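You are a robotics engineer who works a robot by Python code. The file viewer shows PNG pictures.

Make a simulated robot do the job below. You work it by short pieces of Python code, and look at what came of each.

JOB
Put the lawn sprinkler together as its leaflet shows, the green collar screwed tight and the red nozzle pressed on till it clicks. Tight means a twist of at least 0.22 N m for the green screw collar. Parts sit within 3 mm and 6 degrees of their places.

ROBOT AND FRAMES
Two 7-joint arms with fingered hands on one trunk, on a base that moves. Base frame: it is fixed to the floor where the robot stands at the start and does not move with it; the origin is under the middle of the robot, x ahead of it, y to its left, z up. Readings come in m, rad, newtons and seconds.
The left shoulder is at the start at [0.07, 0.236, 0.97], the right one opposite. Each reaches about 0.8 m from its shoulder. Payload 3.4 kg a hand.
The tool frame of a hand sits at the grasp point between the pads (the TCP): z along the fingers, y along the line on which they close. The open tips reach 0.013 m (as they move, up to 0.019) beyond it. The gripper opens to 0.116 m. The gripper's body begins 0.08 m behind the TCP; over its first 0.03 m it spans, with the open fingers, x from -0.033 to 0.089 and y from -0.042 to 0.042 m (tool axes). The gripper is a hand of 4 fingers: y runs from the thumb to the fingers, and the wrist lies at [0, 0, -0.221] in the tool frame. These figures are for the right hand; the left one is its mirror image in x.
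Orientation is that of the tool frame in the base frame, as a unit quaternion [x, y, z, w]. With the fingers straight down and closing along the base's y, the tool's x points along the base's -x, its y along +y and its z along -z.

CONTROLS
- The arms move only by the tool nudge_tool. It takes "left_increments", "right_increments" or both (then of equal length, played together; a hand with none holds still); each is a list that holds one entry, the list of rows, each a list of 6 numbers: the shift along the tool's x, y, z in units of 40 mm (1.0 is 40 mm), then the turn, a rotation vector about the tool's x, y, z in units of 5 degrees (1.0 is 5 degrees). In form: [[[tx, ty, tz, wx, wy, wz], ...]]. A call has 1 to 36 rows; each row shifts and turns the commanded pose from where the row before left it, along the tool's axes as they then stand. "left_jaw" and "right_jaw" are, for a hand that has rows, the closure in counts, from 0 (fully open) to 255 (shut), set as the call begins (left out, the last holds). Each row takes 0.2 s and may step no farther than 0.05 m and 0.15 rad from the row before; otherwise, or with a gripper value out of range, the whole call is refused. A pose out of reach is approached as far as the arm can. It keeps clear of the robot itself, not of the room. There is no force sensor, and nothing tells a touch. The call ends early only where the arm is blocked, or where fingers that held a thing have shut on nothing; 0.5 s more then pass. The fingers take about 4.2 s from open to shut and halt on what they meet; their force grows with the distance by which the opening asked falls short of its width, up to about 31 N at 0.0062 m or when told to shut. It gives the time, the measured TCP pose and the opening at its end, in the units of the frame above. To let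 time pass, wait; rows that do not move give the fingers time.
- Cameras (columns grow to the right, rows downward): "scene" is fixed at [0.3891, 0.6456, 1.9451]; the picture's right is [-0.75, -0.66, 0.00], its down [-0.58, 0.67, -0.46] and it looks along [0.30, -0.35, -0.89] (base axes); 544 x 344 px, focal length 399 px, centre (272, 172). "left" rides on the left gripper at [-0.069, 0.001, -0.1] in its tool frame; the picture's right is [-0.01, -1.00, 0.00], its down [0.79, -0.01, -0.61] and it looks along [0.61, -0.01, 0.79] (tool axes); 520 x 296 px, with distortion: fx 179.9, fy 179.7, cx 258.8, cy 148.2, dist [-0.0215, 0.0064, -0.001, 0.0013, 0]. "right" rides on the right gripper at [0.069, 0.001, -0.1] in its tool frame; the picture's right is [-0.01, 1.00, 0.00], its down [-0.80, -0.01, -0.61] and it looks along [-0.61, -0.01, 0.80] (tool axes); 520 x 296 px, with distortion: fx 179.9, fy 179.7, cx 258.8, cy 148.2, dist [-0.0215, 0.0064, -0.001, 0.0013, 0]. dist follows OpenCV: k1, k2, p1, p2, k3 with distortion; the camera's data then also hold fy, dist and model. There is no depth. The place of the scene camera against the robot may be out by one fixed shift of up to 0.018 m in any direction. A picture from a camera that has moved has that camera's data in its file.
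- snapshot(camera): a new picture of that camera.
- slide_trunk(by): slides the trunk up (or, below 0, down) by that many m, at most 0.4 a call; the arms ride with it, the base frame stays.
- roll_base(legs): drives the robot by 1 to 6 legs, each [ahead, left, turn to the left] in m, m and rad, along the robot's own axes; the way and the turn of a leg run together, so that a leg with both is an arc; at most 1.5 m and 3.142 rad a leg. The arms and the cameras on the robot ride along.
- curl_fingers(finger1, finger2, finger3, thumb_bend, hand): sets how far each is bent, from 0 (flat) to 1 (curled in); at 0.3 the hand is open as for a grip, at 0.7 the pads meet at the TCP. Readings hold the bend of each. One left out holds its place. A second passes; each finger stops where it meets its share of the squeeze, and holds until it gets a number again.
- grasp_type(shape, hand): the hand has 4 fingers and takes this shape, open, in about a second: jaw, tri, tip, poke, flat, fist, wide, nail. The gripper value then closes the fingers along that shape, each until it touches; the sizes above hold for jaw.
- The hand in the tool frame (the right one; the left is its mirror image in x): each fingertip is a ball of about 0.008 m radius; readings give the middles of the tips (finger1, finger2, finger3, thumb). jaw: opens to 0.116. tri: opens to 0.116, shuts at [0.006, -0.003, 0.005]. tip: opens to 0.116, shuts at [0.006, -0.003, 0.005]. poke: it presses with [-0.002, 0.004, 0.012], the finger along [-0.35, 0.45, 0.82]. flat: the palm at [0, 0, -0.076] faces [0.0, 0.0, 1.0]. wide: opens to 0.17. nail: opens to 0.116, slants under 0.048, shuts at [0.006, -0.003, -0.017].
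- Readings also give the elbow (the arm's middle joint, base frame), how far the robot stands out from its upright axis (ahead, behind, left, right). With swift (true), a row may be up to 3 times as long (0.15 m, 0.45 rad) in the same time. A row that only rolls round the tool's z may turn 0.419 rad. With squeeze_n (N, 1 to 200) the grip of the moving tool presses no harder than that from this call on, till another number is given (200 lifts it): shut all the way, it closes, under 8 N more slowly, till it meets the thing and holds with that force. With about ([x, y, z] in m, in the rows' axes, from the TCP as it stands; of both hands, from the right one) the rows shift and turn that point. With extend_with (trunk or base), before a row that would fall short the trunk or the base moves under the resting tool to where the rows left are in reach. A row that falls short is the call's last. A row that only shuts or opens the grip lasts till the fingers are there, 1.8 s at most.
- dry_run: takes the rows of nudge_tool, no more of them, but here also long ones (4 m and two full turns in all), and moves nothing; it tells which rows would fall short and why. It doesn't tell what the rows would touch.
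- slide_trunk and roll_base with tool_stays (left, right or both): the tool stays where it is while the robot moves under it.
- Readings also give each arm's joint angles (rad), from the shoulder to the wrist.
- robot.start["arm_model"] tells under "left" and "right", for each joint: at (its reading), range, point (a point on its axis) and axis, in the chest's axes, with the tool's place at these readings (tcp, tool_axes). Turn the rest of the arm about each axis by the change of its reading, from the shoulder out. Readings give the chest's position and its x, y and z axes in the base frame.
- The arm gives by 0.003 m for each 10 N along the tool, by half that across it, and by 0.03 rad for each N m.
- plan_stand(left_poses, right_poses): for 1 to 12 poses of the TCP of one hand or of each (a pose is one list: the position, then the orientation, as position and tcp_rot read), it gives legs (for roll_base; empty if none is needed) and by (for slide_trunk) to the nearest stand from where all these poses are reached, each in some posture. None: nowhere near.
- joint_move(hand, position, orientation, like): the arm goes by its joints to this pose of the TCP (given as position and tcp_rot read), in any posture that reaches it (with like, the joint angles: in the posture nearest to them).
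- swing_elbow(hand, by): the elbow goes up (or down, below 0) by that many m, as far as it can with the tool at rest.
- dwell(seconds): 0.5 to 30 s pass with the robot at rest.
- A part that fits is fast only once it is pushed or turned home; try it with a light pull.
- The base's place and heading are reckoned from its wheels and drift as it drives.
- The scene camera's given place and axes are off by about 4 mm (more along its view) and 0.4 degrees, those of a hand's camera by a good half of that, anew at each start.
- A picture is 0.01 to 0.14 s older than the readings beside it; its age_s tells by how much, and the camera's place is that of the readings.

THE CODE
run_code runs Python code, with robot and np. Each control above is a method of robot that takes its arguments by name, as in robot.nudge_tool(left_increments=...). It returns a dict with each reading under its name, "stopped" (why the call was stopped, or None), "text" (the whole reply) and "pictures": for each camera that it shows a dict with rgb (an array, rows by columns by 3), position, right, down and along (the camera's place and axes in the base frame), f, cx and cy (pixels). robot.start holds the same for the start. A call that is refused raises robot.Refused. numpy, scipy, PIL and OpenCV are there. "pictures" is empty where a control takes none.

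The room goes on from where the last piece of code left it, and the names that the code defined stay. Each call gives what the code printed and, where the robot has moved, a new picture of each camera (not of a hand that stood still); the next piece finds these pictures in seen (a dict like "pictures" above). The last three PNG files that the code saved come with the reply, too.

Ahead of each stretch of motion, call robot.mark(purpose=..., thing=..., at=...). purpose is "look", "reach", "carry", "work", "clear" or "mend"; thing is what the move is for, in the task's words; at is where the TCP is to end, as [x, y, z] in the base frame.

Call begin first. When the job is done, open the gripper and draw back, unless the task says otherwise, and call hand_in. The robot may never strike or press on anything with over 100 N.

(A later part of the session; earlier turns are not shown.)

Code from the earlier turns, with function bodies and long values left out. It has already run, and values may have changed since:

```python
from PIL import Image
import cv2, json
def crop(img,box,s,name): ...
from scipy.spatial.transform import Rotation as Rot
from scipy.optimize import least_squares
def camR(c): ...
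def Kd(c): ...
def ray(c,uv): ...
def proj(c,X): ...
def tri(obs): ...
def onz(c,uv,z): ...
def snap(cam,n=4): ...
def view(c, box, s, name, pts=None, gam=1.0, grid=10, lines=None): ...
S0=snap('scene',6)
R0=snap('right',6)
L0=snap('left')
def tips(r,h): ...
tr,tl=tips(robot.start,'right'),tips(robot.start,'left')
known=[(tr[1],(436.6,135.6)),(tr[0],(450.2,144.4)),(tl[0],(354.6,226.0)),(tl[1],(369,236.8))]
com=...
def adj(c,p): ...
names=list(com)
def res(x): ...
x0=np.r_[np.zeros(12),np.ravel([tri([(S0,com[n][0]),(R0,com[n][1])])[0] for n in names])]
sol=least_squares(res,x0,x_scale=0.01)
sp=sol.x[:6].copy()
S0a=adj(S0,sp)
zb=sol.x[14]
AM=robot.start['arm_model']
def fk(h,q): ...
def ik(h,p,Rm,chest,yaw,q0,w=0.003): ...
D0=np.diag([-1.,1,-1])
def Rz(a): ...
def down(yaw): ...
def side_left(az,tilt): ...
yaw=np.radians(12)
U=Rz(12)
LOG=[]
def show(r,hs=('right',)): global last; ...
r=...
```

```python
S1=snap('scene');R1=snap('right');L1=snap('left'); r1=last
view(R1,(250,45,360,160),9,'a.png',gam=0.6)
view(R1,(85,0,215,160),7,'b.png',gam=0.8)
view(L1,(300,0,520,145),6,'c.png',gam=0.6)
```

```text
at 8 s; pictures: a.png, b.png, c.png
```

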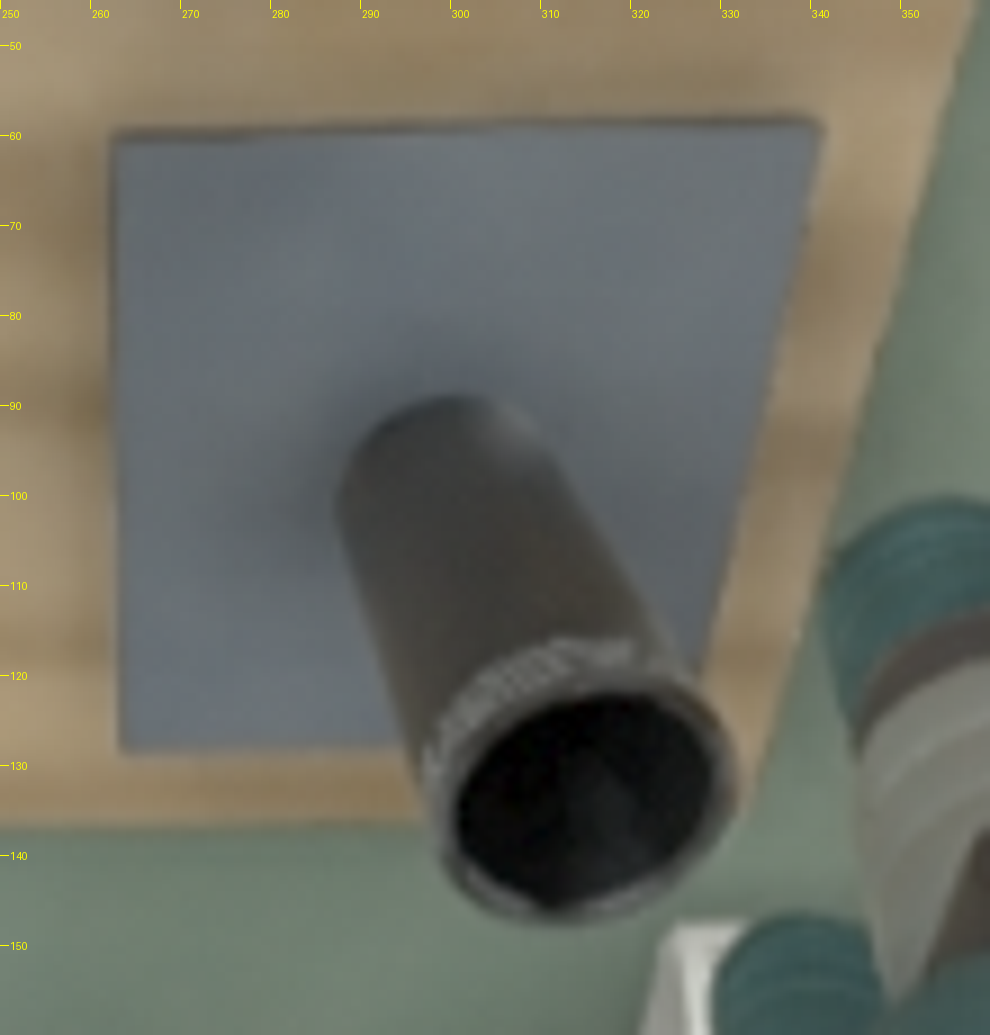

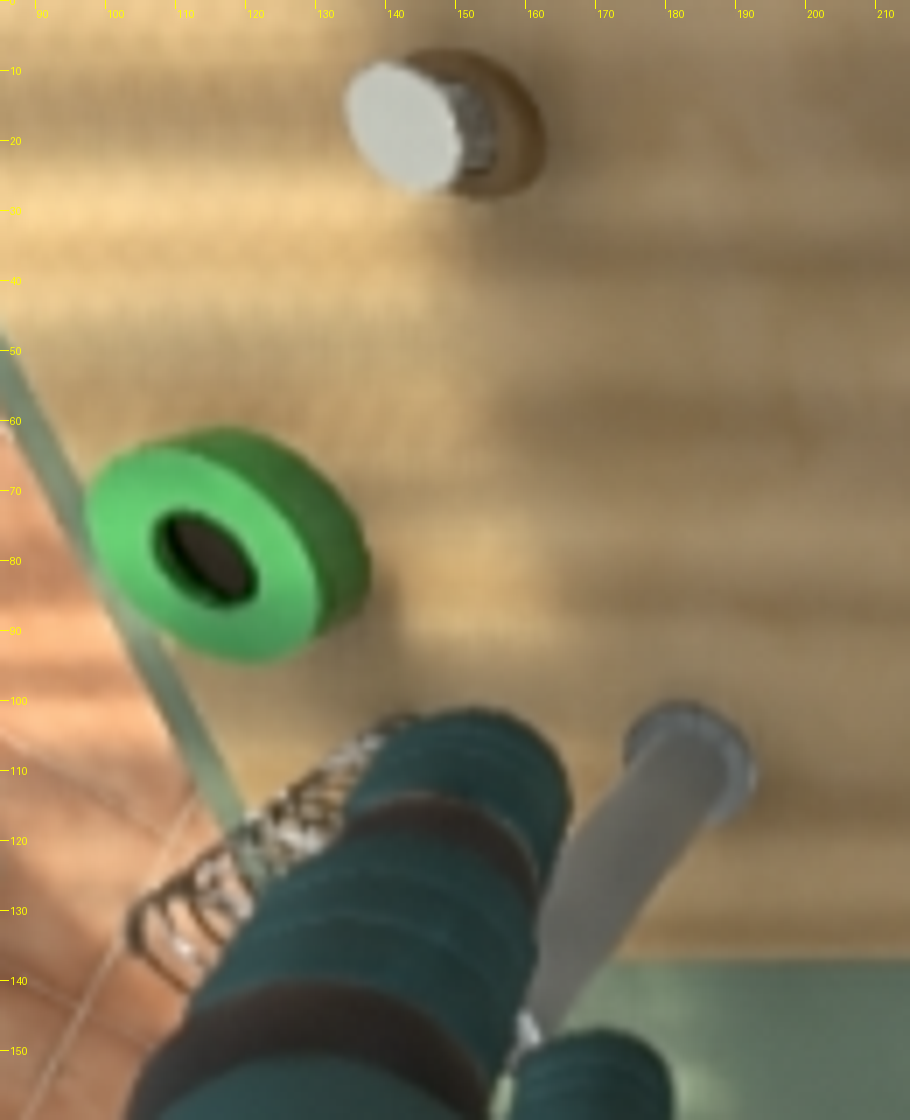

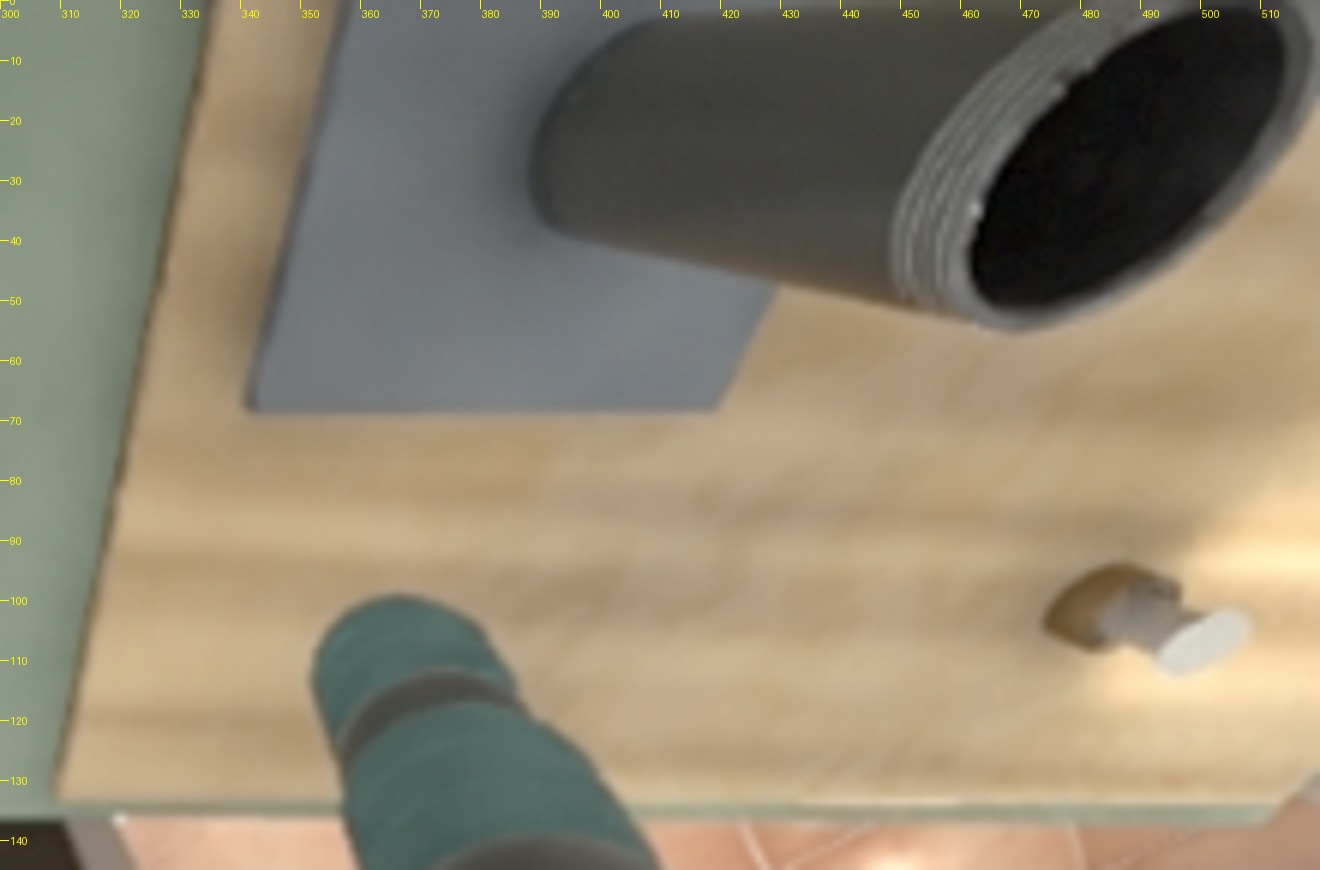

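```python
im=Image.fromarray(R1['rgb'].astype(np.uint8)).crop((380,140,520,290)).rotate(180); im.resize((980,1050),Image.BICUBIC).save('a.png')
view(S1,(200,130,300,240),10,'b.png',gam=0.6,pts=proj(adj(S1,sp),tips(r1,'right')))
view(S0,(260,75,345,160),12,'c.png',gam=0.8)
```

```text
at 8 s; pictures: a.png, b.png, c.png
```

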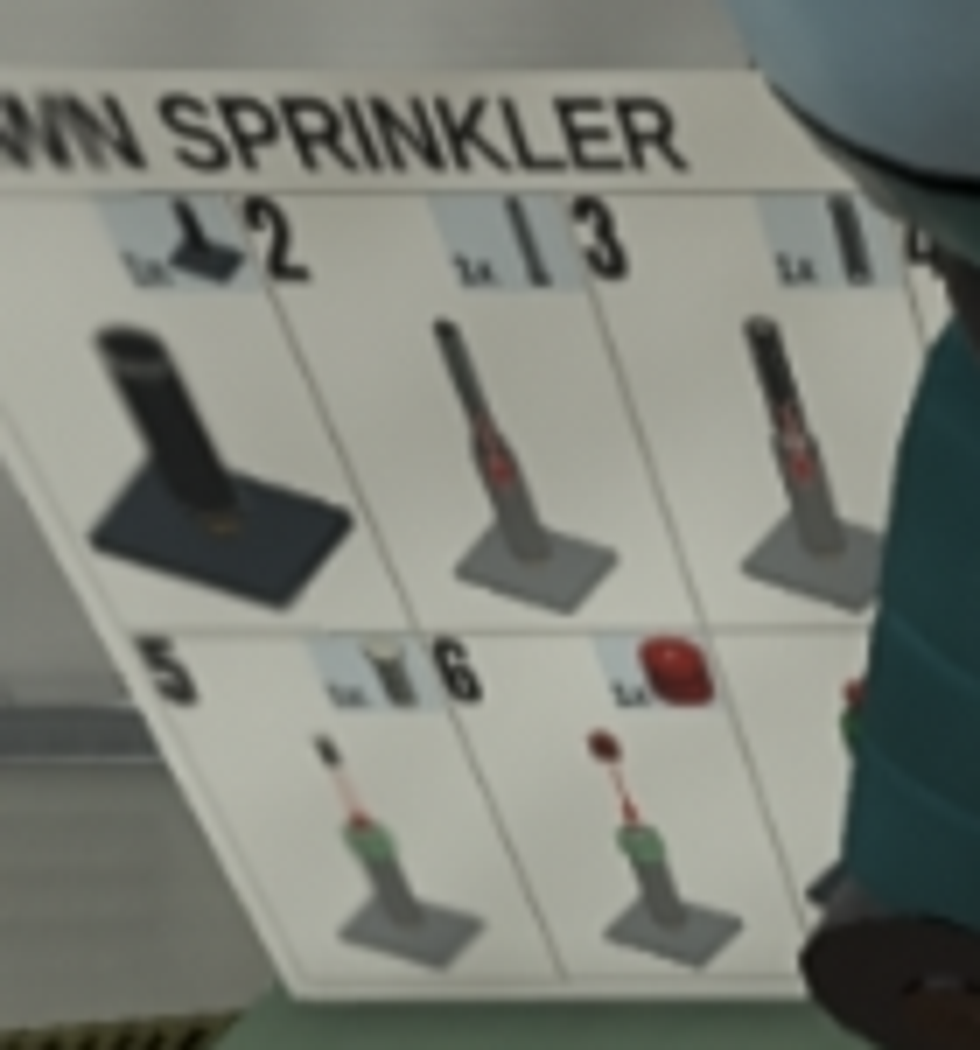

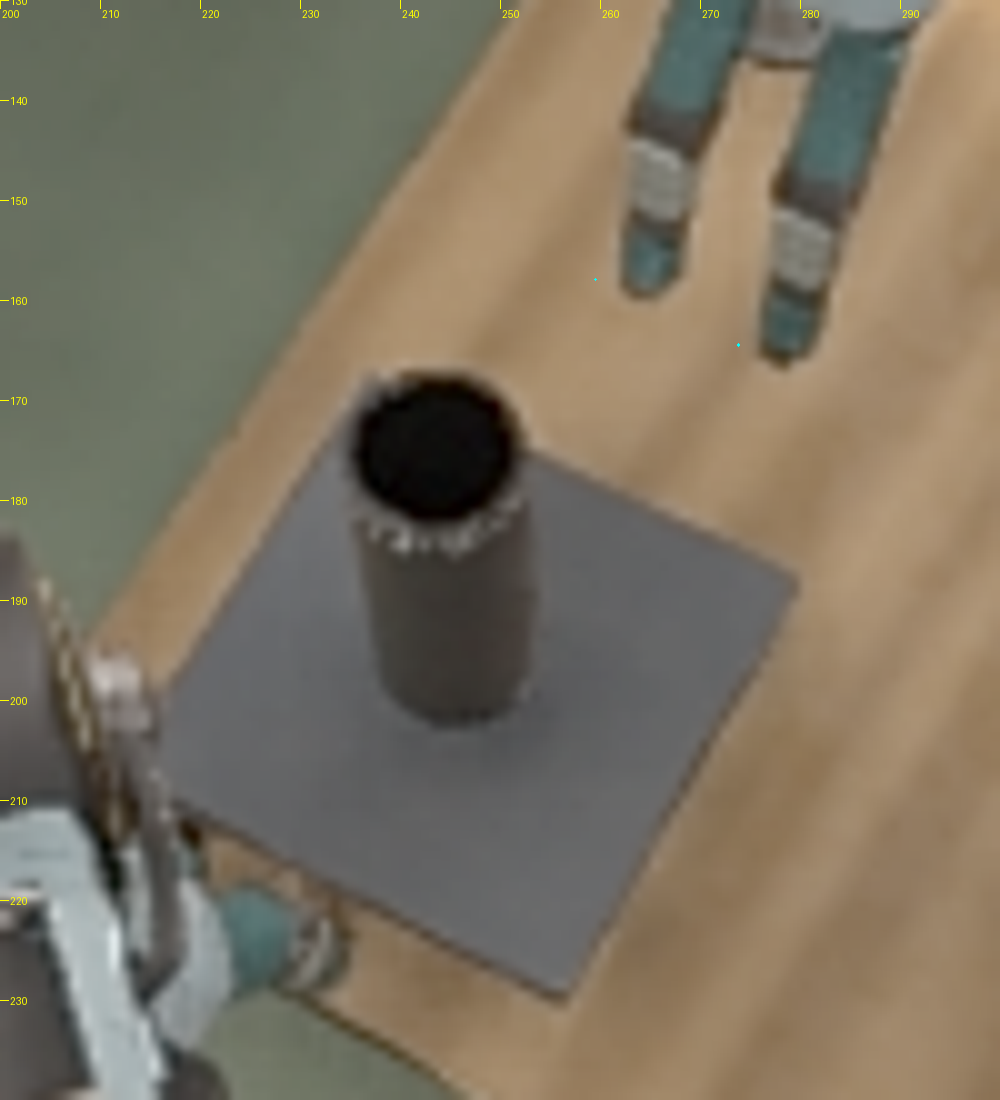

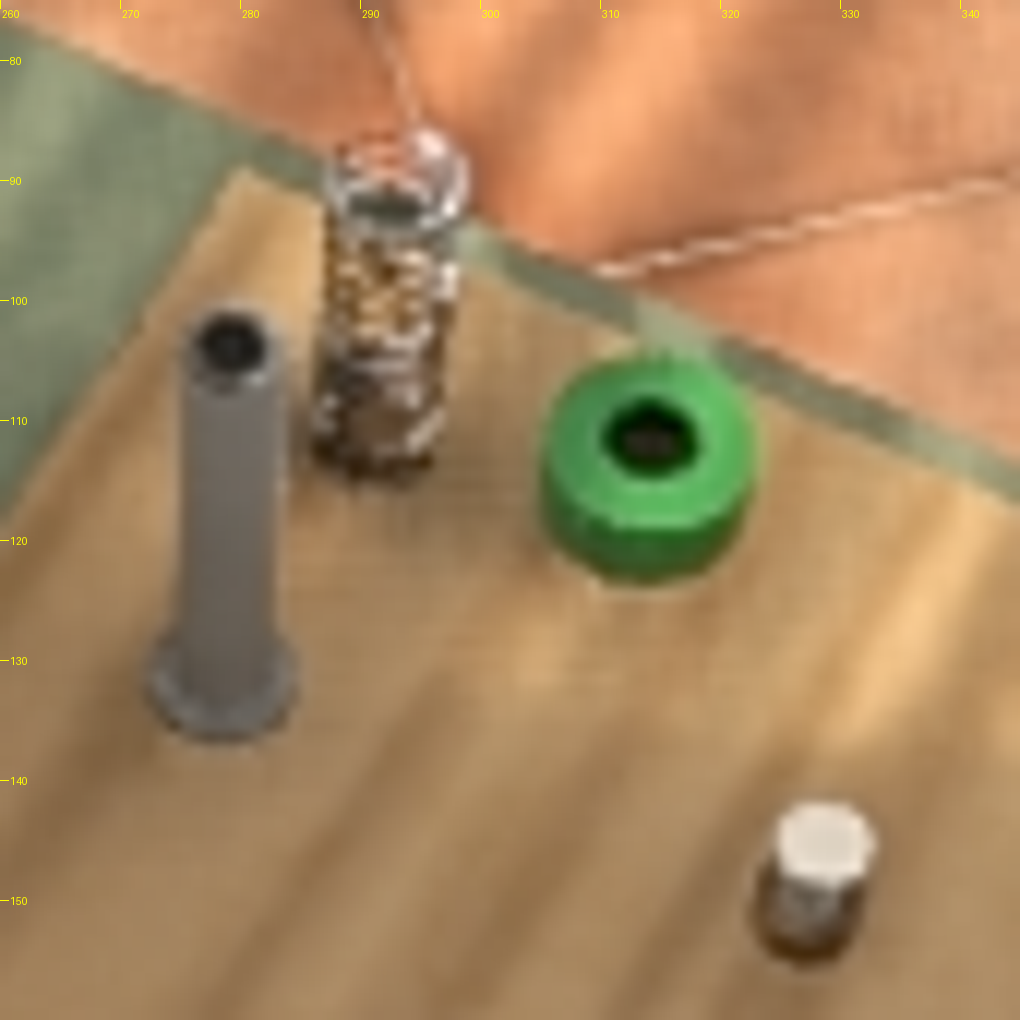

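```python
from scipy.ndimage import map_coordinates, gaussian_filter1d
def circ(c3,r,n=48,a0=0,a1=360,Rm=None):
    a=np.radians(np.linspace(a0,a1,n,endpoint=False)); P=np.c_[r*np.cos(a),r*np.sin(a),0*a]
    if Rm is not None: P=P@Rm.T
    return np.array(c3)+P
def samp(img,p):
    return np.stack([map_coordinates(img[...,k],[p[:,1]-.5,p[:,0]-.5],order=1,mode='nearest') for k in range(3)],-1)
def edges(c,c3,r,w=1.5,n=32,a0=0,a1=360,thr=2.0,gam=1.0):
    img=255*(np.asarray(c['rgb'],float)/255)**gam
    p=proj(c,circ(c3,r,n,a0,a1)); p2=proj(c,circ(c3,r,n,a0+1,a1+1)); out=[]
    s=np.arange(-w-1,w+1.01,0.1)
    for a,b in zip(p,p2):
        if not(2<a[0]<img.shape[1]-2 and 2<a[1]<img.shape[0]-2): continue
        t=(b-a)/np.linalg.norm(b-a); nn=np.array([-t[1],t[0]])
        g=np.linalg.norm(gaussian_filter1d(samp(img,a+s[:,None]*nn),5,axis=0,order=1),axis=1)*10
        i=np.argmax(g[10:-10])+10
        if 10<i<len(s)-11 and g[i]>thr: out.append(a+s[i]*nn)
    return np.array(out)
def rays(c,uv):
    K,d=Kd(c); p=cv2.undistortPoints(np.array(uv,float).reshape(-1,1,2),K,d)[:,0]
    return np.c_[p,np.ones(len(p))]@camR(c)
def onzs(c,uv,z):
    v=rays(c,uv); o=np.array(c['position']); return o+v*((z-o[2])/v[:,2:3])
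def circres(c,uv,c3,r):
    X=onzs(c,uv,c3[2]); d=X-c3; n=np.linalg.norm(d,axis=1); e=d/n[:,None]
    p=proj(c,c3+e*r); p2=proj(c,c3+e*r+1e-4*np.c_[-e[:,1],e[:,0],0*n]); t=p2-p; t/=np.linalg.norm(t,axis=1)[:,None]
    return (uv-p)[:,0]*t[:,1]-(uv-p)[:,1]*t[:,0]
def fit1(c,uv0,z,r,w=1.5,it=3,fixr=False,**k):
    c3=onz(c,uv0,z)
    for i in range(it):
        e=edges(c,c3,r,w=w,**k)
        s=least_squares(lambda x:np.r_[circres(c,e,np.array([x[0],x[1],z]),x[2]),(x[2]-r)*(1e5 if fixr else 0)],[c3[0],c3[1],r],x_scale=.001,loss='soft_l1',f_scale=.3)
        c3=np.array([s.x[0],s.x[1],z]); r=s.x[2]
    return c3,r,e[np.abs(s.fun[:-1])<0.7]
CAM={'S0':(S0,'scene'),'S1':(S1,'scene'),'R0':(R0,'right'),'R1':(R1,'right'),'L1':(L1,'left')}
CO=[] # circle observations
for n,cn,uv,z,r in [('body','S1',(243.6,174.8),1.019,.0205),('body','R1',(315,134),1.019,.0205),('body','L1',(487,27),1.019,.0205),
 ('filter','S0',(328.7,145.2),.897,.0125),('filter','R1',(142.6,18.3),.897,.0125),('filter','L1',(500.5,107),.897,.0125),('filter','R0',(304.8,169.6),.897,.0125),
 ('collar','S0',(314.4,111.5),.887,.013),('collar','R1',(114.2,79.7),.887,.013),('collar','R0',(273.6,194.2),.887,.013),('risert','S0',(279.4,103.6),1.008,.008)]:
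    c3,rr,e=fit1(CAM[cn][0],uv,z,r); CO.append((n,cn,e)); print(n,cn,c3,round(rr,4),len(e))
PO=[('pNL','S1',(256.5,229.3)),('pNL','R0',(427.5,161)),('pNL','R1',(341.6,59.0)),('pNL','L1',(341.8,68.7)),
('pNR','S1',(279.9,187.7)),('pNR','R1',(262.4,60.4)),('pNR','L1',(419.6,68.7)),('pFR','R1',(263.2,128.6)),('pFL','S0',(212,206.6)),
('bNL','S0',(300,266.6)),('bNL','R0',(461,103.5)),('bNL','L1',(309.6,133.5)),('bNR','S0',(370.6,128.0)),('bNR','R0',(243.2,143.2)),('bFR','S0',(280.2,88.9)),('bFR','R0',(267,216)),
('nozzle','S0',(313,213.7)),('nozzle','R0',(395.4,134.4)),('spring','S0',(292.9,89.8)),('spring','R0',(286.3,233.5)),
('riserb','S0',(278.5,131.2)),('riserb','R0',(309.5,197.6)),('riserb','R1',(183.6,109.2))]
KN=[(tips(r1,'right')[1],'S1',(264.7,157.0)),(tips(r1,'right')[0],'S1',(278.7,163.6))]
KN0=known
X0={'body':[.757,.32,1.019,.0205],'filter':[.675,.035,.897,.0125],'collar':[.79,-.04,.887,.013],'risert':[.84,.08,1.008,.008],
'pNL':[.67,.38,.868],'pNR':[.70,.23,.868],'pFR':[.85,.26,.868],'pFL':[.81,.41,.868],'bNL':[.5,.38,.858],'bNR':[.61,-.126,.858],'bFR':[.945,-.057,.858],'nozzle':[.57,.24,.884],'spring':[.85,0,.976],'riserb':[.84,.08,.862]}
def adjh(c,p):
    M=camR(c); return adj(c,np.r_[M.T@p[:3],M.T@p[3:6]])
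def odo(c,o):
    d=adj(c,np.r_[0,0,0,0,0,o[2]]); d['position']=Rz(np.degrees(o[2]))@np.array(c['position'])+np.r_[o[:2],0]; return d
V={k:np.array(v,float) for k,v in X0.items()}; V.update(scene=sp.copy(),right=np.zeros(6),left=np.zeros(6),odo=np.zeros(3))
def getcam(cn,W=None):
    W=W or V; c,k=CAM[cn]
    if k=='scene': return adj(c,W['scene'])
    c=adjh(c,W[k]+W.get('n'+cn,0))
    return odo(c,W['odo']) if cn=='R0' else c
def extra(W):
    o=[(W['bNL'][2]-W['bNR'][2])/.0003,(W['bNL'][2]-W['bFR'][2])/.0003]+[(W['pNL'][2]-W[k][2])/.0002 for k in('pNR','pFR','pFL')]
    o+=list((W['risert'][:2]-W['riserb'][:2])/.0002)+list((W['pNL']+W['pFR']-2*W['body'][:3])[:2]/.0005)+list((W['pNR']+W['pFL']-2*W['body'][:3])[:2]/.0005)
    o+=[(W['riserb'][2]-W['bNL'][2]-.003)/.002]
    return o
def bundle(extra=extra):
    for cn,(c,k) in CAM.items():
        if k!='scene': V.setdefault('n'+cn,np.zeros(6))
    ks=list(V); sz=np.cumsum([0]+[len(V[k]) for k in ks])
    def un(x): return {k:x[a:b] for k,a,b in zip(ks,sz[:-1],sz[1:])}
    def f(x,pr=False):
        W=un(x); C={cn:getcam(cn,W) for cn in CAM}; o=[]
        for n,cn,uv in PO:
            e=proj(C[cn],W[n][:3])[0]-uv; o+=list(e/.4)
            if pr and np.abs(e).max()>.7: print('  pt',n,cn,e)
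        for n,cn,e in CO:
            rr=circres(C[cn],e,W[n][:3],W[n][3]); m=rr.mean(); o+=list((rr-m*.8)/.3*np.sqrt(6/len(e)))
            if pr and rr.std()>.35: print('  circ',n,cn,m,rr.std())
        for X,cn,uv in KN: o+=list((proj(C[cn],X)[0]-uv)/.7)
        for X,uv in KN0: o+=list((proj(C['S0'],Rz(np.degrees(W['odo'][2]))@X+np.r_[W['odo'][:2],0])[0]-uv)/.7)
        o+=list(W['scene'][:3]/.02)+list(W['scene'][3:]/[.006,.006,.02])+list(W['odo']/.02)
        for h in('left','right'): o+=list(W[h][:3]/.002)+list(W[h][3:]/.004)
        for k in ks:
            if k[0]=='n' and k[1:] in CAM: o+=list(W[k][:3]/.0006)+list(W[k][3:]/.0025)
        return np.array(o+extra(W))
    s=least_squares(f,np.concatenate([V[k] for k in ks]),x_scale=.002,loss='soft_l1',f_scale=2,max_nfev=25); f(s.x,True)
    cov=un(np.sqrt(np.diag(np.linalg.pinv(s.jac.T@s.jac)))); V.update({k:v.copy() for k,v in un(s.x).items()})
    print('cost',s.cost)
    for k in ks:
        if not(k[0]=='n' and k[1:] in CAM): print(k,V[k],'+-',(cov[k]*1000).round(1))
bundle()
```

```text
body S1 [0.7549 0.3389 1.019 ] 0.0229 31
body R1 [0.7577 0.3374 1.019 ] 0.0207 24
body L1 [0.7555 0.3351 1.019 ] 0.0208 18
filter S0 [0.6757 0.0529 0.897 ] 0.0122 32
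filter R1 [0.6772 0.0488 0.897 ] 0.0119 32
filter L1 [0.6736 0.0429 0.897 ] 0.0122 30
filter R0 [0.6707 0.0377 0.897 ] 0.0122 31
collar S0 [ 0.791  -0.0231  0.887 ] 0.0128 32
collar R1 [ 0.7931 -0.0286  0.887 ] 0.0135 32
collar R0 [ 0.7864 -0.0406  0.887 ] 0.013 32
risert S0 [0.8389 0.0977 1.008 ] 0.0086 32
  pt bNR R0 [-0.0838  0.9803]
cost 28.01439085504854
body [0.757  0.3366 1.0188 0.021 ] +- [1.2 1.2 1.9 0.4]
filter [0.6759 0.0481 0.8979 0.0115] +- [1.4 2.1 2.5 0.5]
collar [ 0.7917 -0.0291  0.8876  0.0133] +- [1.8 2.5 2.6 0.8]
risert [0.8398 0.0943 1.0117 0.0081] +- [1.9 2.1 2.6 1.9]
pNL [0.6682 0.3922 0.8743] +- [1.2 1.3 2.6]
pNR [0.702  0.2474 0.8743] +- [1.3 1.5 2.6]
pFR [0.846  0.2811 0.8743] +- [1.6 1.5 2.6]
pFL [0.8121 0.4258 0.8743] +- [1.5 1.4 2.6]
bNL [0.5078 0.3894 0.8593] +- [1.6 1.5 2.8]
bNR [ 0.6196 -0.1158  0.8592] +- [2.4 2.9 2.8]
bFR [ 0.9518 -0.0447  0.8593] +- [2.9 2.9 2.8]
nozzle [0.5742 0.2527 0.8842] +- [1.5 1.7 2.7]
spring [0.8597 0.0056 0.9762] +- [2.4 2.5 2.7]
riserb [0.8398 0.0943 0.8636] +- [1.9 2.1 3. ]
scene [ 0.0014  0.0027  0.0121 -0.0008  0.0032 -0.0019] +- [3.6 2.7 4.5 2.9 3.3 3.4]
right [-0.0003  0.0007 -0.      0.0041  0.0003  0.0001] +- [1.5 1.3 1.4 2.8 2.5 2.5]
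left [ 0.0005 -0.0013 -0.0003  0.0014 -0.0012 -0.0011] +- [1.5 1.6 1.4 3.1 2.8 3.1]
odo [0.0085 0.0061 0.007 ] +- [2.  2.8 4. ]
at 8 s; pictures: none, as the robot has not moved
```

```python
cR=getcam('R1');cL=getcam('L1');cS=getcam('S0')
def f1(c,X,r,**k):
    c3,rr,e=fit1(c,proj(c,X)[0],X[2],r,**k); return c3,round(rr,4),len(e)
print('flange',f1(cR,V['riserb'],.019,a0=10,a1=230),f1(cS,V['riserb']-[0,0,.002],.019,a0=10,a1=250))
print('collar out',f1(cR,V['collar'][:3],.029),f1(cS,V['collar'][:3],.029))
print('body out',f1(cR,V['body'][:3],.024,w=1,a0=-60,a1=120),f1(cL,V['body'][:3],.024,w=1.5,a0=-160,a1=0))
print('nozzle',f1(cS,V['nozzle']-[0,0,.003],.019,a0=-150,a1=30))
pts=[]
for z in np.arange(.865,1.011,.02): pts.append(circ([*V['risert'][:2],z],.0125,16))
for z in (.859,):
    pts.append(circ([*V['collar'][:2],z],.029,24)); pts.append(circ([*V['filter'][:2],z],.015,16))
pts.append(circ([*V['filter'][:2],.872],.008,16)); pts.append(circ([*V['body'][:2],.874],.024,24));pts.append(circ(V['spring'],.017,24))
pts=np.vstack(pts)
view(cR,(85,0,215,160),7,'a.png',gam=0.8,pts=proj(cR,pts))
view(cL,(370,0,520,125),8,'b.png',gam=0.6,pts=proj(cL,pts))
view(cS,(260,75,345,160),12,'c.png',gam=0.8,pts=proj(cS,pts))
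```

```text
flange (array([0.8382, 0.0952, 0.8636]), np.float64(0.0205), 29) (array([0.8399, 0.0939, 0.8616]), np.float64(0.0215), 29)
collar out (array([ 0.7915, -0.0292,  0.8876]), np.float64(0.0294), 30) (array([ 0.7912, -0.0286,  0.8876]), np.float64(0.0295), 28)
body out (array([0.7579, 0.3371, 1.0188]), np.float64(0.0247), 31) (array([0.7564, 0.3344, 1.0188]), np.float64(0.0232), 14)
nozzle (array([0.5746, 0.2526, 0.8812]), np.float64(0.0184), 30)
at 8 s; pictures: a.png, b.png, c.png
```

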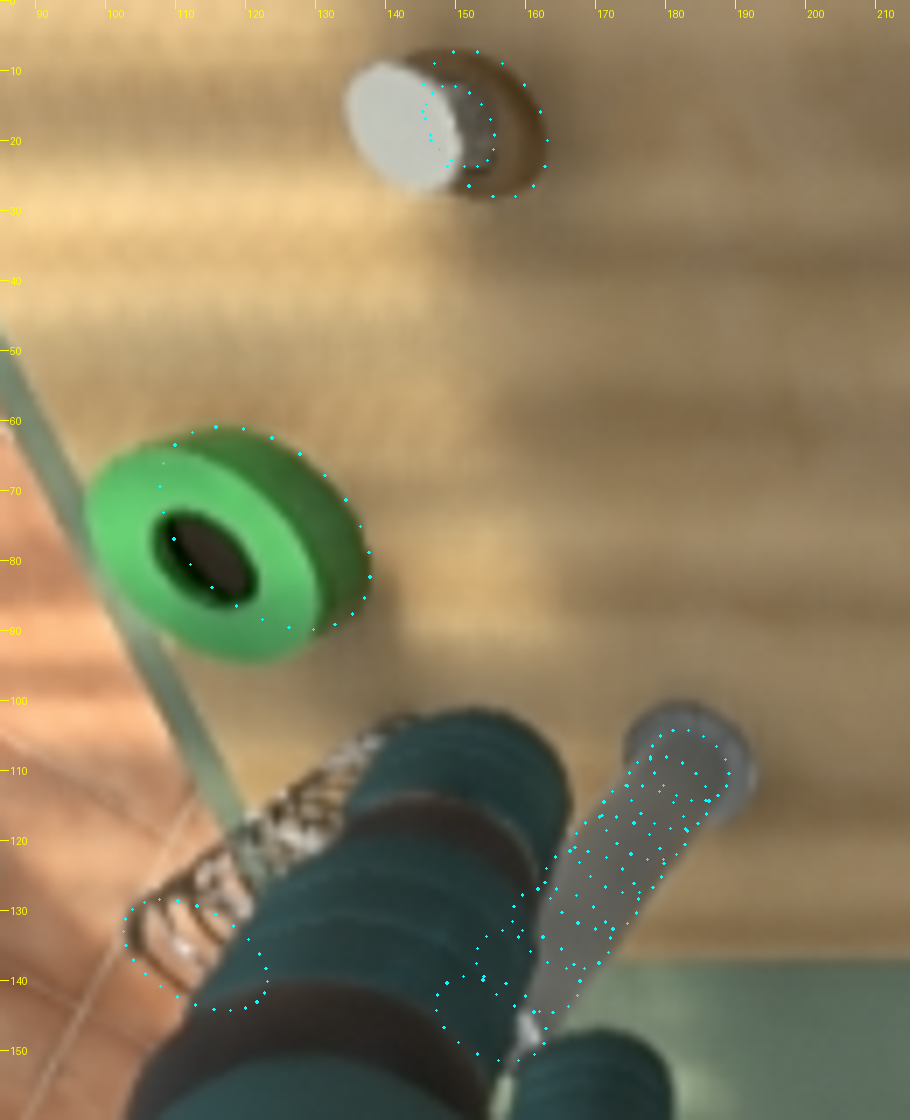

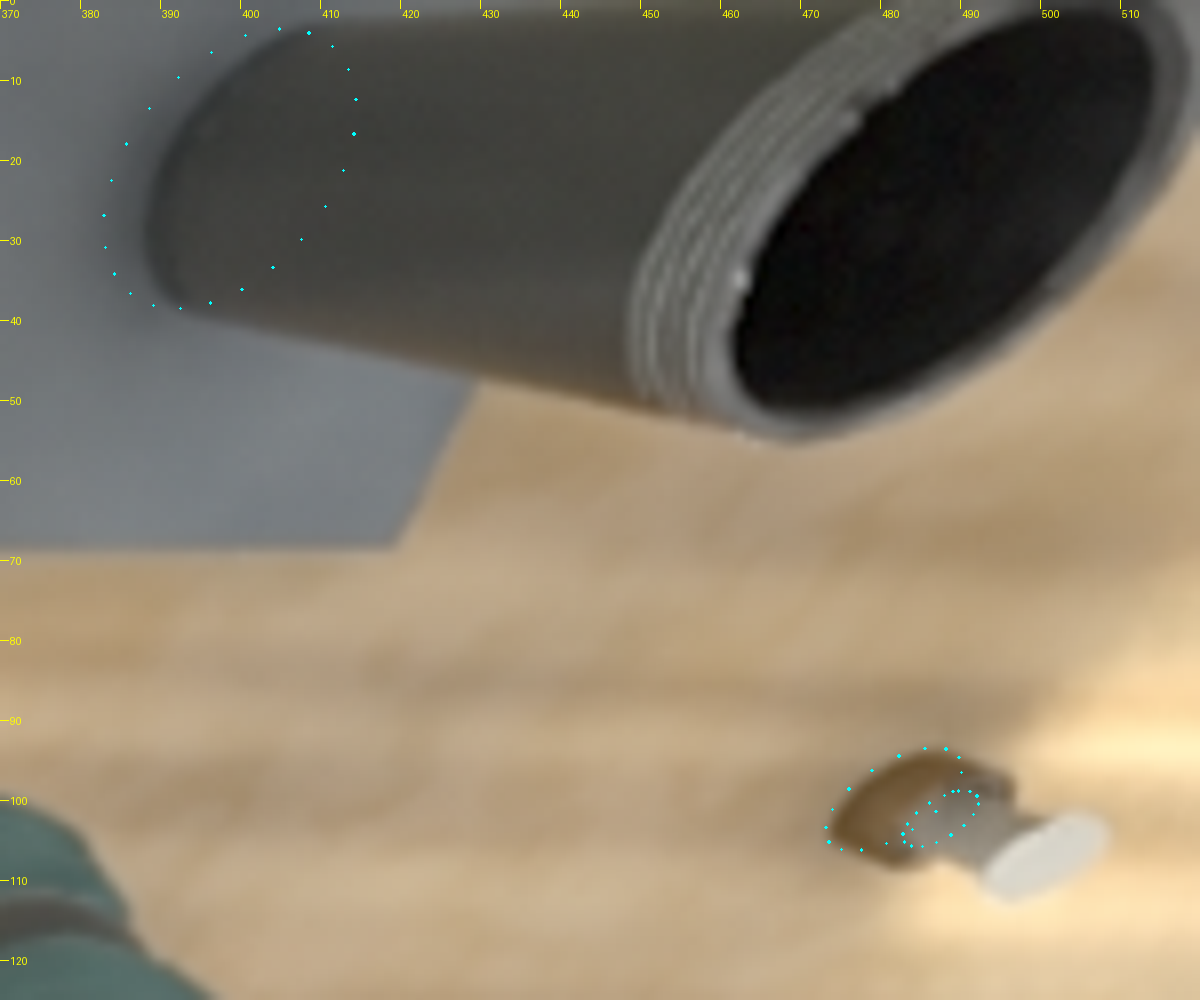

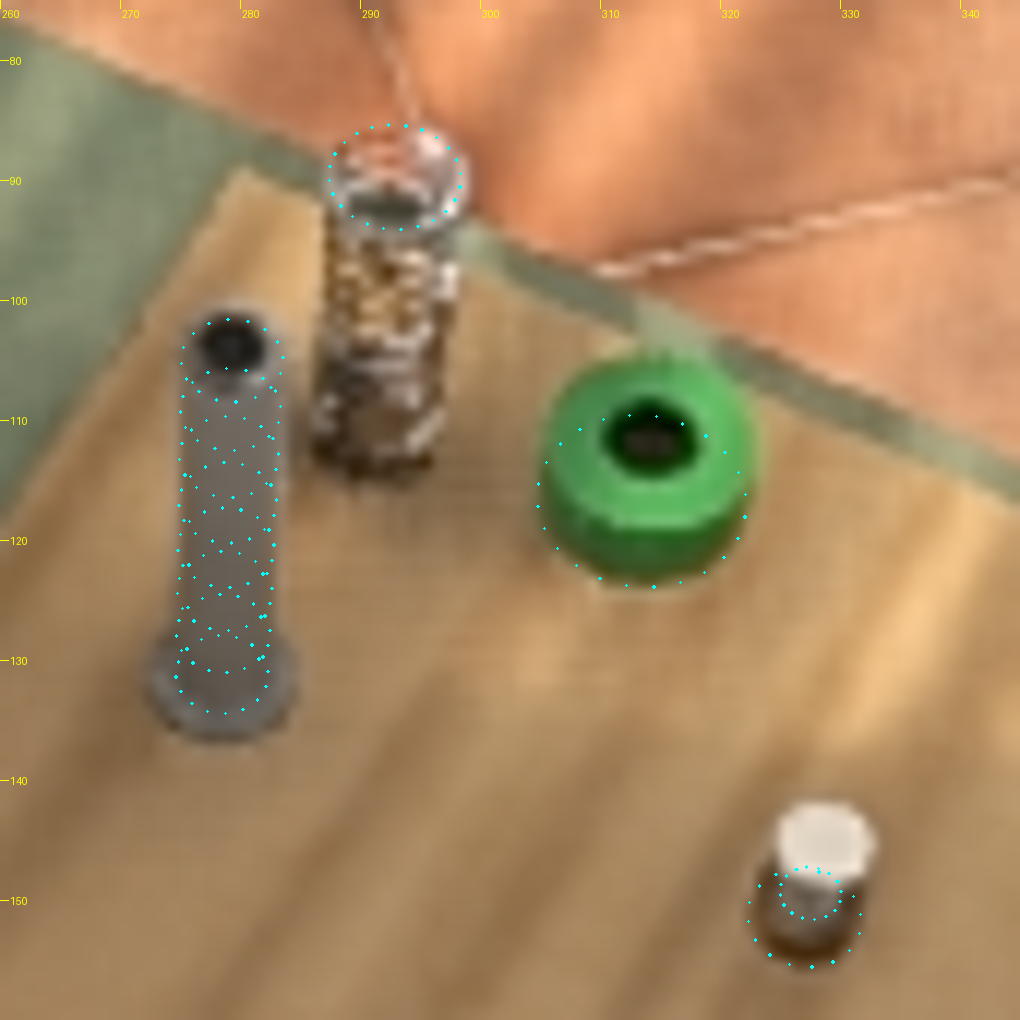

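```python
from scipy.spatial.transform import Slerp
MS={'left':[],'right':[]}
def addmount(h,r,c):
    Rm=Rot.from_quat(r[h+'_tcp_rot']).as_matrix()
    MS[h].append((Rm.T@(np.array(c['position'])-r[h+'_position']),Rm.T@camR(c).T))
for h,r,c in [('left',robot.start,L0),('right',robot.start,R0),('left',r1,L1),('right',r1,R1)]:
    addmount(h,r,c); print(h,MS[h][-1][0],Rot.from_matrix(MS[h][-1][1]).as_euler('zyx'))
print(camR(R0)@(L0['position']-R0['position']),camR(R1)@(L1['position']-R1['position']),Rot.from_matrix((camR(R0)@camR(L0).T)@(camR(R1)@camR(L1).T).T).as_rotvec())
def mount(h): return np.mean([m[0] for m in MS[h]],0),Rot.from_matrix([m[1] for m in MS[h]]).mean().as_matrix()
def pose(h,c=None):
    c=c or robot.snapshot(camera=h)['pictures'][h]; t,M=mount(h)
    Rm=camR(c).T@M.T; return np.array(c['position'])-Rm@t,Rm
def curve(P,rad=0.04):
    P=[np.array(p,float) for p in P]; out=[P[0]]
    for a,b,c in zip(P[:-2],P[1:-1],P[2:]):
        la,lc=np.linalg.norm(a-b),np.linalg.norm(c-b)
        p,q=b+(a-b)/la*min(rad,la*.5),b+(c-b)/lc*min(rad,lc*.5)
        for t in np.linspace(0,1,12): out.append((1-t)**2*p+2*t*(1-t)*b+t*t*q)
    out.append(P[-1]); return np.array(out)
def ease(n,ramp=.3):
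    t=(np.arange(n)+.5)/n; v=np.minimum(1,np.minimum(t,1-t)/ramp); s=np.cumsum(v); return s/s[-1]
def torows(p,Rm,poses):
    rows=[]
    for q,Rq in poses:
        rows.append([float(x) for x in np.r_[Rm.T@(q-p)/.04,np.degrees(Rot.from_matrix(Rm.T@Rq).as_rotvec())/5]]); p,Rm=q,Rq
    return rows
def plan(h,way,R1=None,n=None,step=.025,rad=.04,start=None):
    p,Rm=start or pose(h); R1=Rm if R1 is None else R1
    C=curve([p]+list(way),rad); L=np.r_[0,np.cumsum(np.linalg.norm(np.diff(C,axis=0),axis=1))]
    rv=Rot.from_matrix(Rm.T@R1).as_rotvec()
    n=n or int(np.clip(np.ceil(max(L[-1]/step,np.linalg.norm(rv)/.1)),2,36))
    return torows(p,Rm,[(np.array([np.interp(s*L[-1],L,C[:,k]) for k in range(3)]),Rm@Rot.from_rotvec(rv*s).as_matrix()) for s in ease(n)])
def go(right=None,left=None,**k):
    if right is not None: k['right_increments']=[right]
    if left is not None: k['left_increments']=[left]
    r=robot.nudge_tool(**k); hs=[h for h,x in(('left',left),('right',right)) if x is not None]
    show(r,hs)
    for h in hs:
        c=robot.snapshot(camera=h)['pictures'][h]; addmount(h,r,c); p,Rm=pose(h,c)
        print('  bycam',h,p,Rot.from_matrix(Rm@D0.T).as_euler('zyx',degrees=True).round(2))
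    print([l for l in r['text'].split('\n') if not l.startswith(('left_','right_','clock','trunk t','robot x','stands','chest a'))])
    return r
B=V['body'][:3].copy()
for az in(-40,-55,-65):
    RL=side_left(az,5); dl=np.array([np.cos(np.radians(az)),np.sin(np.radians(az)),0])
    pl=np.r_[B[:2],1.015]-.085*dl
    lr=plan('left',[pl],RL,n=20); lr2=plan('left',[np.r_[B[:2],.95]],side_left(az,10),start=(pl,RL))
    print(az,np.abs(np.linalg.norm(np.array(lr)[:,3:],axis=1)).max()*np.radians(5),robot.dry_run(left_increments=[lr+lr2])['text'])
```

```text
left [-0.069   0.0007 -0.0997] [-1.5859  0.6539  0.0051]
right [ 0.0705 -0.0002 -0.0993] [ 1.5824 -0.6509  0.0064]
left [-0.068  -0.0003 -0.0996] [-1.5812  0.6514  0.0063]
right [ 0.0688  0.0018 -0.099 ] [ 1.5811 -0.6531  0.0054]
[0.3185 0.1201 0.0961] [0.3158 0.1184 0.0937] [-0.0016  0.0019 -0.002 ]
-40 0.12108130175589422 left hand would fall short: row 10, 11, 12, 13, 14, 15 (row 10: joint 4 at its end (1 is at the shoulder); short by 0.005 m and 0.035 rad; another posture of the arm reaches the last pose; with extend_with the robot looks for a place from which the rows are in reach)
left fingertips at the last pose, as now bent (base frame): [[0.804, 0.382, 0.969], [0.799, 0.386, 0.932], [0.714, 0.285, 0.932], [0.719, 0.28, 0.969]]
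-55 0.1299501282847814 every row is in reach
left fingertips at the last pose, as now bent (base frame): [[0.814, 0.368, 0.969], [0.81, 0.373, 0.932], [0.702, 0.297, 0.932], [0.706, 0.292, 0.969]]
-65 0.1366628708528525 every row is in reach
left fingertips at the last pose, as now bent (base frame): [[0.818, 0.357, 0.969], [0.816, 0.363, 0.932], [0.696, 0.307, 0.931], [0.699, 0.301, 0.969]]
at 8 s; pictures: scene
```

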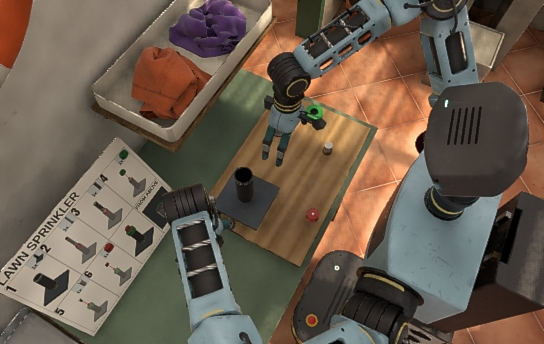

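```python
robot.mark(purpose='reach',thing='grey riser',at=[0.84,0.094,1.0])
r=robot.grasp_type(shape='tri',hand='right'); show(r,('right','left')); print(r['robot x, y, heading'],r['chest position'],r['chest axes'])
for h in('left','right'):
    p,Rm=pose(h); print(h,p,Rot.from_matrix(Rm@D0.T).as_euler('zyx',degrees=True))
```

```text
t 8.5 stopped None
right [0.6978 0.2388 1.1448] zyx [12.29  0.11 -0.01] w 0.1158 bend [0.3, 0.3, 0.3, 0.3] 
  q [2.604, 0.351, -2.328, 1.906, 2.464, -1.164, -0.602] el [0.5703, -0.0192, 1.4645] 
  tips [[0.0189, 0.0657, 0.0051], [-0.019, 0.0661, 0.0054], [-0.0197, -0.0662, 0.0054], [0.02, -0.0663, 0.0049]]
left [0.6465 0.5523 1.1419] zyx [12.29  0.1  -0.13] w 0.1156 bend [0.3, 0.3, 0.3, 0.3] 
  q [2.71, 0.761, -2.566, 1.983, -0.899, 1.295, -0.846] el [0.3773, 0.6777, 1.4289] 
  tips [[-0.0191, 0.0661, 0.0054], [0.0187, 0.0653, 0.0051], [0.0187, -0.0655, 0.0047], [-0.0188, -0.0652, 0.0053]]
[0.2873, 0.2318, 0.209] [0.2914, 0.2353, 1.2496] [[0.9771, 0.2127, -0.0021], [-0.2127, 0.9771, -0.0005], [0.0019, 0.001, 1.0]]
left [0.6485 0.5517 1.1422] [12.2272 -0.0564 -0.1809]
right [0.6992 0.2386 1.1452] [12.221   0.1153 -0.0752]
at 9 s; pictures: scene
```

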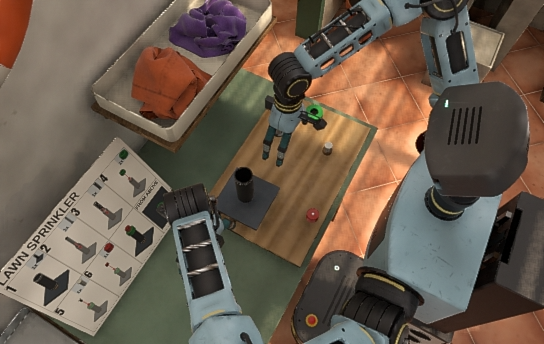

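```python
CMD={'right':(np.array([.6985,.2387,1.145]),down(12.2)),'left':(np.array([.6477,.552,1.142]),down(12.2))}
def P_(h,way,R1=None,**k): return plan(h,way,R1,start=CMD[h],**k)
def mv(right=None,left=None,**k):
    r=go(right,left,**k)
    for h,rows in(('left',left),('right',right)):
        if rows is None: continue
        p,Rm=CMD[h]
        for w in rows:
            p=p+Rm@np.array(w[:3])*.04; Rm=Rm@Rot.from_rotvec(np.radians(np.array(w[3:])*5)).as_matrix()
        CMD[h]=(p,Rm); pc,Rc=pose(h)
        print('  cmd',h,p,'meas-cmd mm',((r[h+'_position']-p)*1000).round(1),((pc-p)*1000).round(1),'rot mrad',(Rot.from_matrix(Rot.from_quat(r[h+'_tcp_rot']).as_matrix()@Rm.T).as_rotvec()*1000).round(1),(Rot.from_matrix(Rc@Rm.T).as_rotvec()*1000).round(1))
    return r
YW=12.2; RD=down(YW); uu=Rz(YW)[:,0]; vv=Rz(YW)[:,1]; zz=np.array([0,0,1.])
AZ=-60; dl=np.array([np.cos(np.radians(AZ)),np.sin(np.radians(AZ)),0])
pl=np.r_[B[:2],1.015]-.085*dl
pr=np.array([.8394,.0945,1.05])+.019*uu
lr=P_('left',[pl],side_left(AZ,5),n=20)
rr=P_('right',[pr+.04*zz,pr],RD,n=20)
print(robot.dry_run(left_increments=[lr],right_increments=[rr])['text'])
robot.mark(purpose='reach',thing='grey riser',at=list(map(float,pr-.04*zz)))
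r=mv(rr,lr,right_jaw=145)
```

```text
every row is in reach
left fingertips at the last pose, as now bent (base frame): [[0.775, 0.436, 1.034], [0.773, 0.439, 0.996], [0.659, 0.373, 0.996], [0.66, 0.37, 1.034]]
right fingertips at the last pose, as now bent (base frame): [[0.826, 0.158, 1.045], [0.863, 0.166, 1.044], [0.891, 0.037, 1.044], [0.854, 0.029, 1.045]]
t 13.8 stopped None
left [0.7145 0.4084 1.0167] zyx [-86.96 -29.91 -83.97] w 0.1156 bend [0.3, 0.3, 0.3, 0.3] 
  q [0.059, 0.782, -0.391, 1.906, -0.997, 0.759, -3.002] el [0.3038, 0.6688, 1.0492] 
  tips [[-0.0191, 0.0661, 0.0054], [0.0187, 0.0653, 0.0051], [0.0187, -0.0655, 0.0047], [-0.0188, -0.0652, 0.0053]]
right [0.8593 0.0979 1.0498] zyx [12.29  0.11 -0.01] w 0.0491 bend [0.53, 0.53, 0.53, 0.53] 
  q [2.039, 0.761, -2.162, 1.529, 1.923, -1.342, -0.942] el [0.6402, -0.107, 1.3304] 
  tips [[0.0192, 0.0337, 0.0036], [-0.0193, 0.033, 0.0041], [-0.0191, -0.0326, 0.0047], [0.0195, -0.0328, 0.0055]]
  bycam left [0.7152 0.4088 1.0168] [-87.01 -29.87 -84.02]
  bycam right [0.8586 0.0983 1.0499] [12.3   0.01 -0.03]
["left joints allow a turn about the tool's z of: [0.0, -6.283]", "right joints allow a turn about the tool's z of: [4.014, -2.094]", 'chest position: [0.2919, 0.2348, 1.2491]']
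  cmd left [0.7145 0.4102 1.015 ] meas-cmd mm [-0.  -1.8  1.7] [ 0.7 -1.4  1.8] rot mrad [3.2 2.3 0.8] [2.7 1.6 0.1]
  cmd right [0.858  0.0985 1.05  ] meas-cmd mm [ 1.3 -0.6 -0.2] [ 0.6 -0.2 -0.1] rot mrad [-0.2  2.   1.5] [-0.5  0.2  1.7]
at 14 s; pictures: scene, right, left
```

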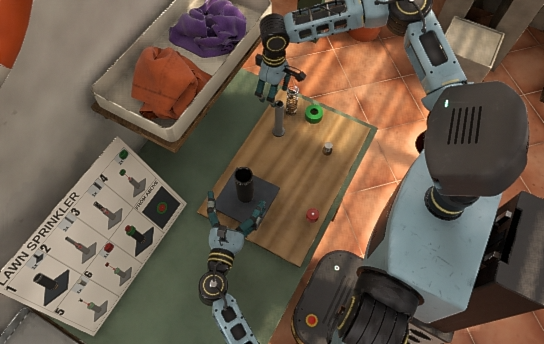

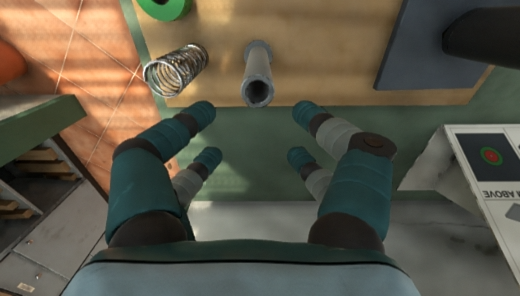

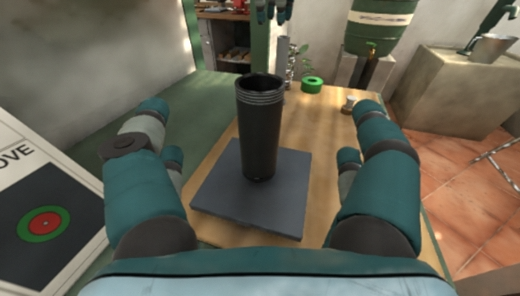

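```python
r2=last; CAM['R2']=(snap('right'),'right'); CAM['L2']=(snap('left'),'left'); CAM['S2']=(snap('scene'),'scene')
cR=getcam('R2');cL=getcam('L2')
pts=np.vstack([circ(V['risert'][:3],.0125,24),circ(V['riserb'],.0198,24),circ(V['spring'],.017,24),circ([*V['spring'][:2],.86],.017,24),circ(V['body'][:3],.021,32),tips(r2,'right')]+[V[k] for k in('pNL','pNR','pFR','pFL','bFR')]+[V[k][:3] for k in('collar','filter')])
view(cR,(130,20,330,180),6,'a.png',pts=proj(cR,pts),gam=.8)
view(cL,(180,0,370,250),5,'b.png',pts=proj(cL,pts),gam=.7)
view(cR,(360,0,520,120),6,'c.png',pts=proj(cR,pts),gam=.7)
```

```text
at 14 s; pictures: a.png, b.png, c.png
```

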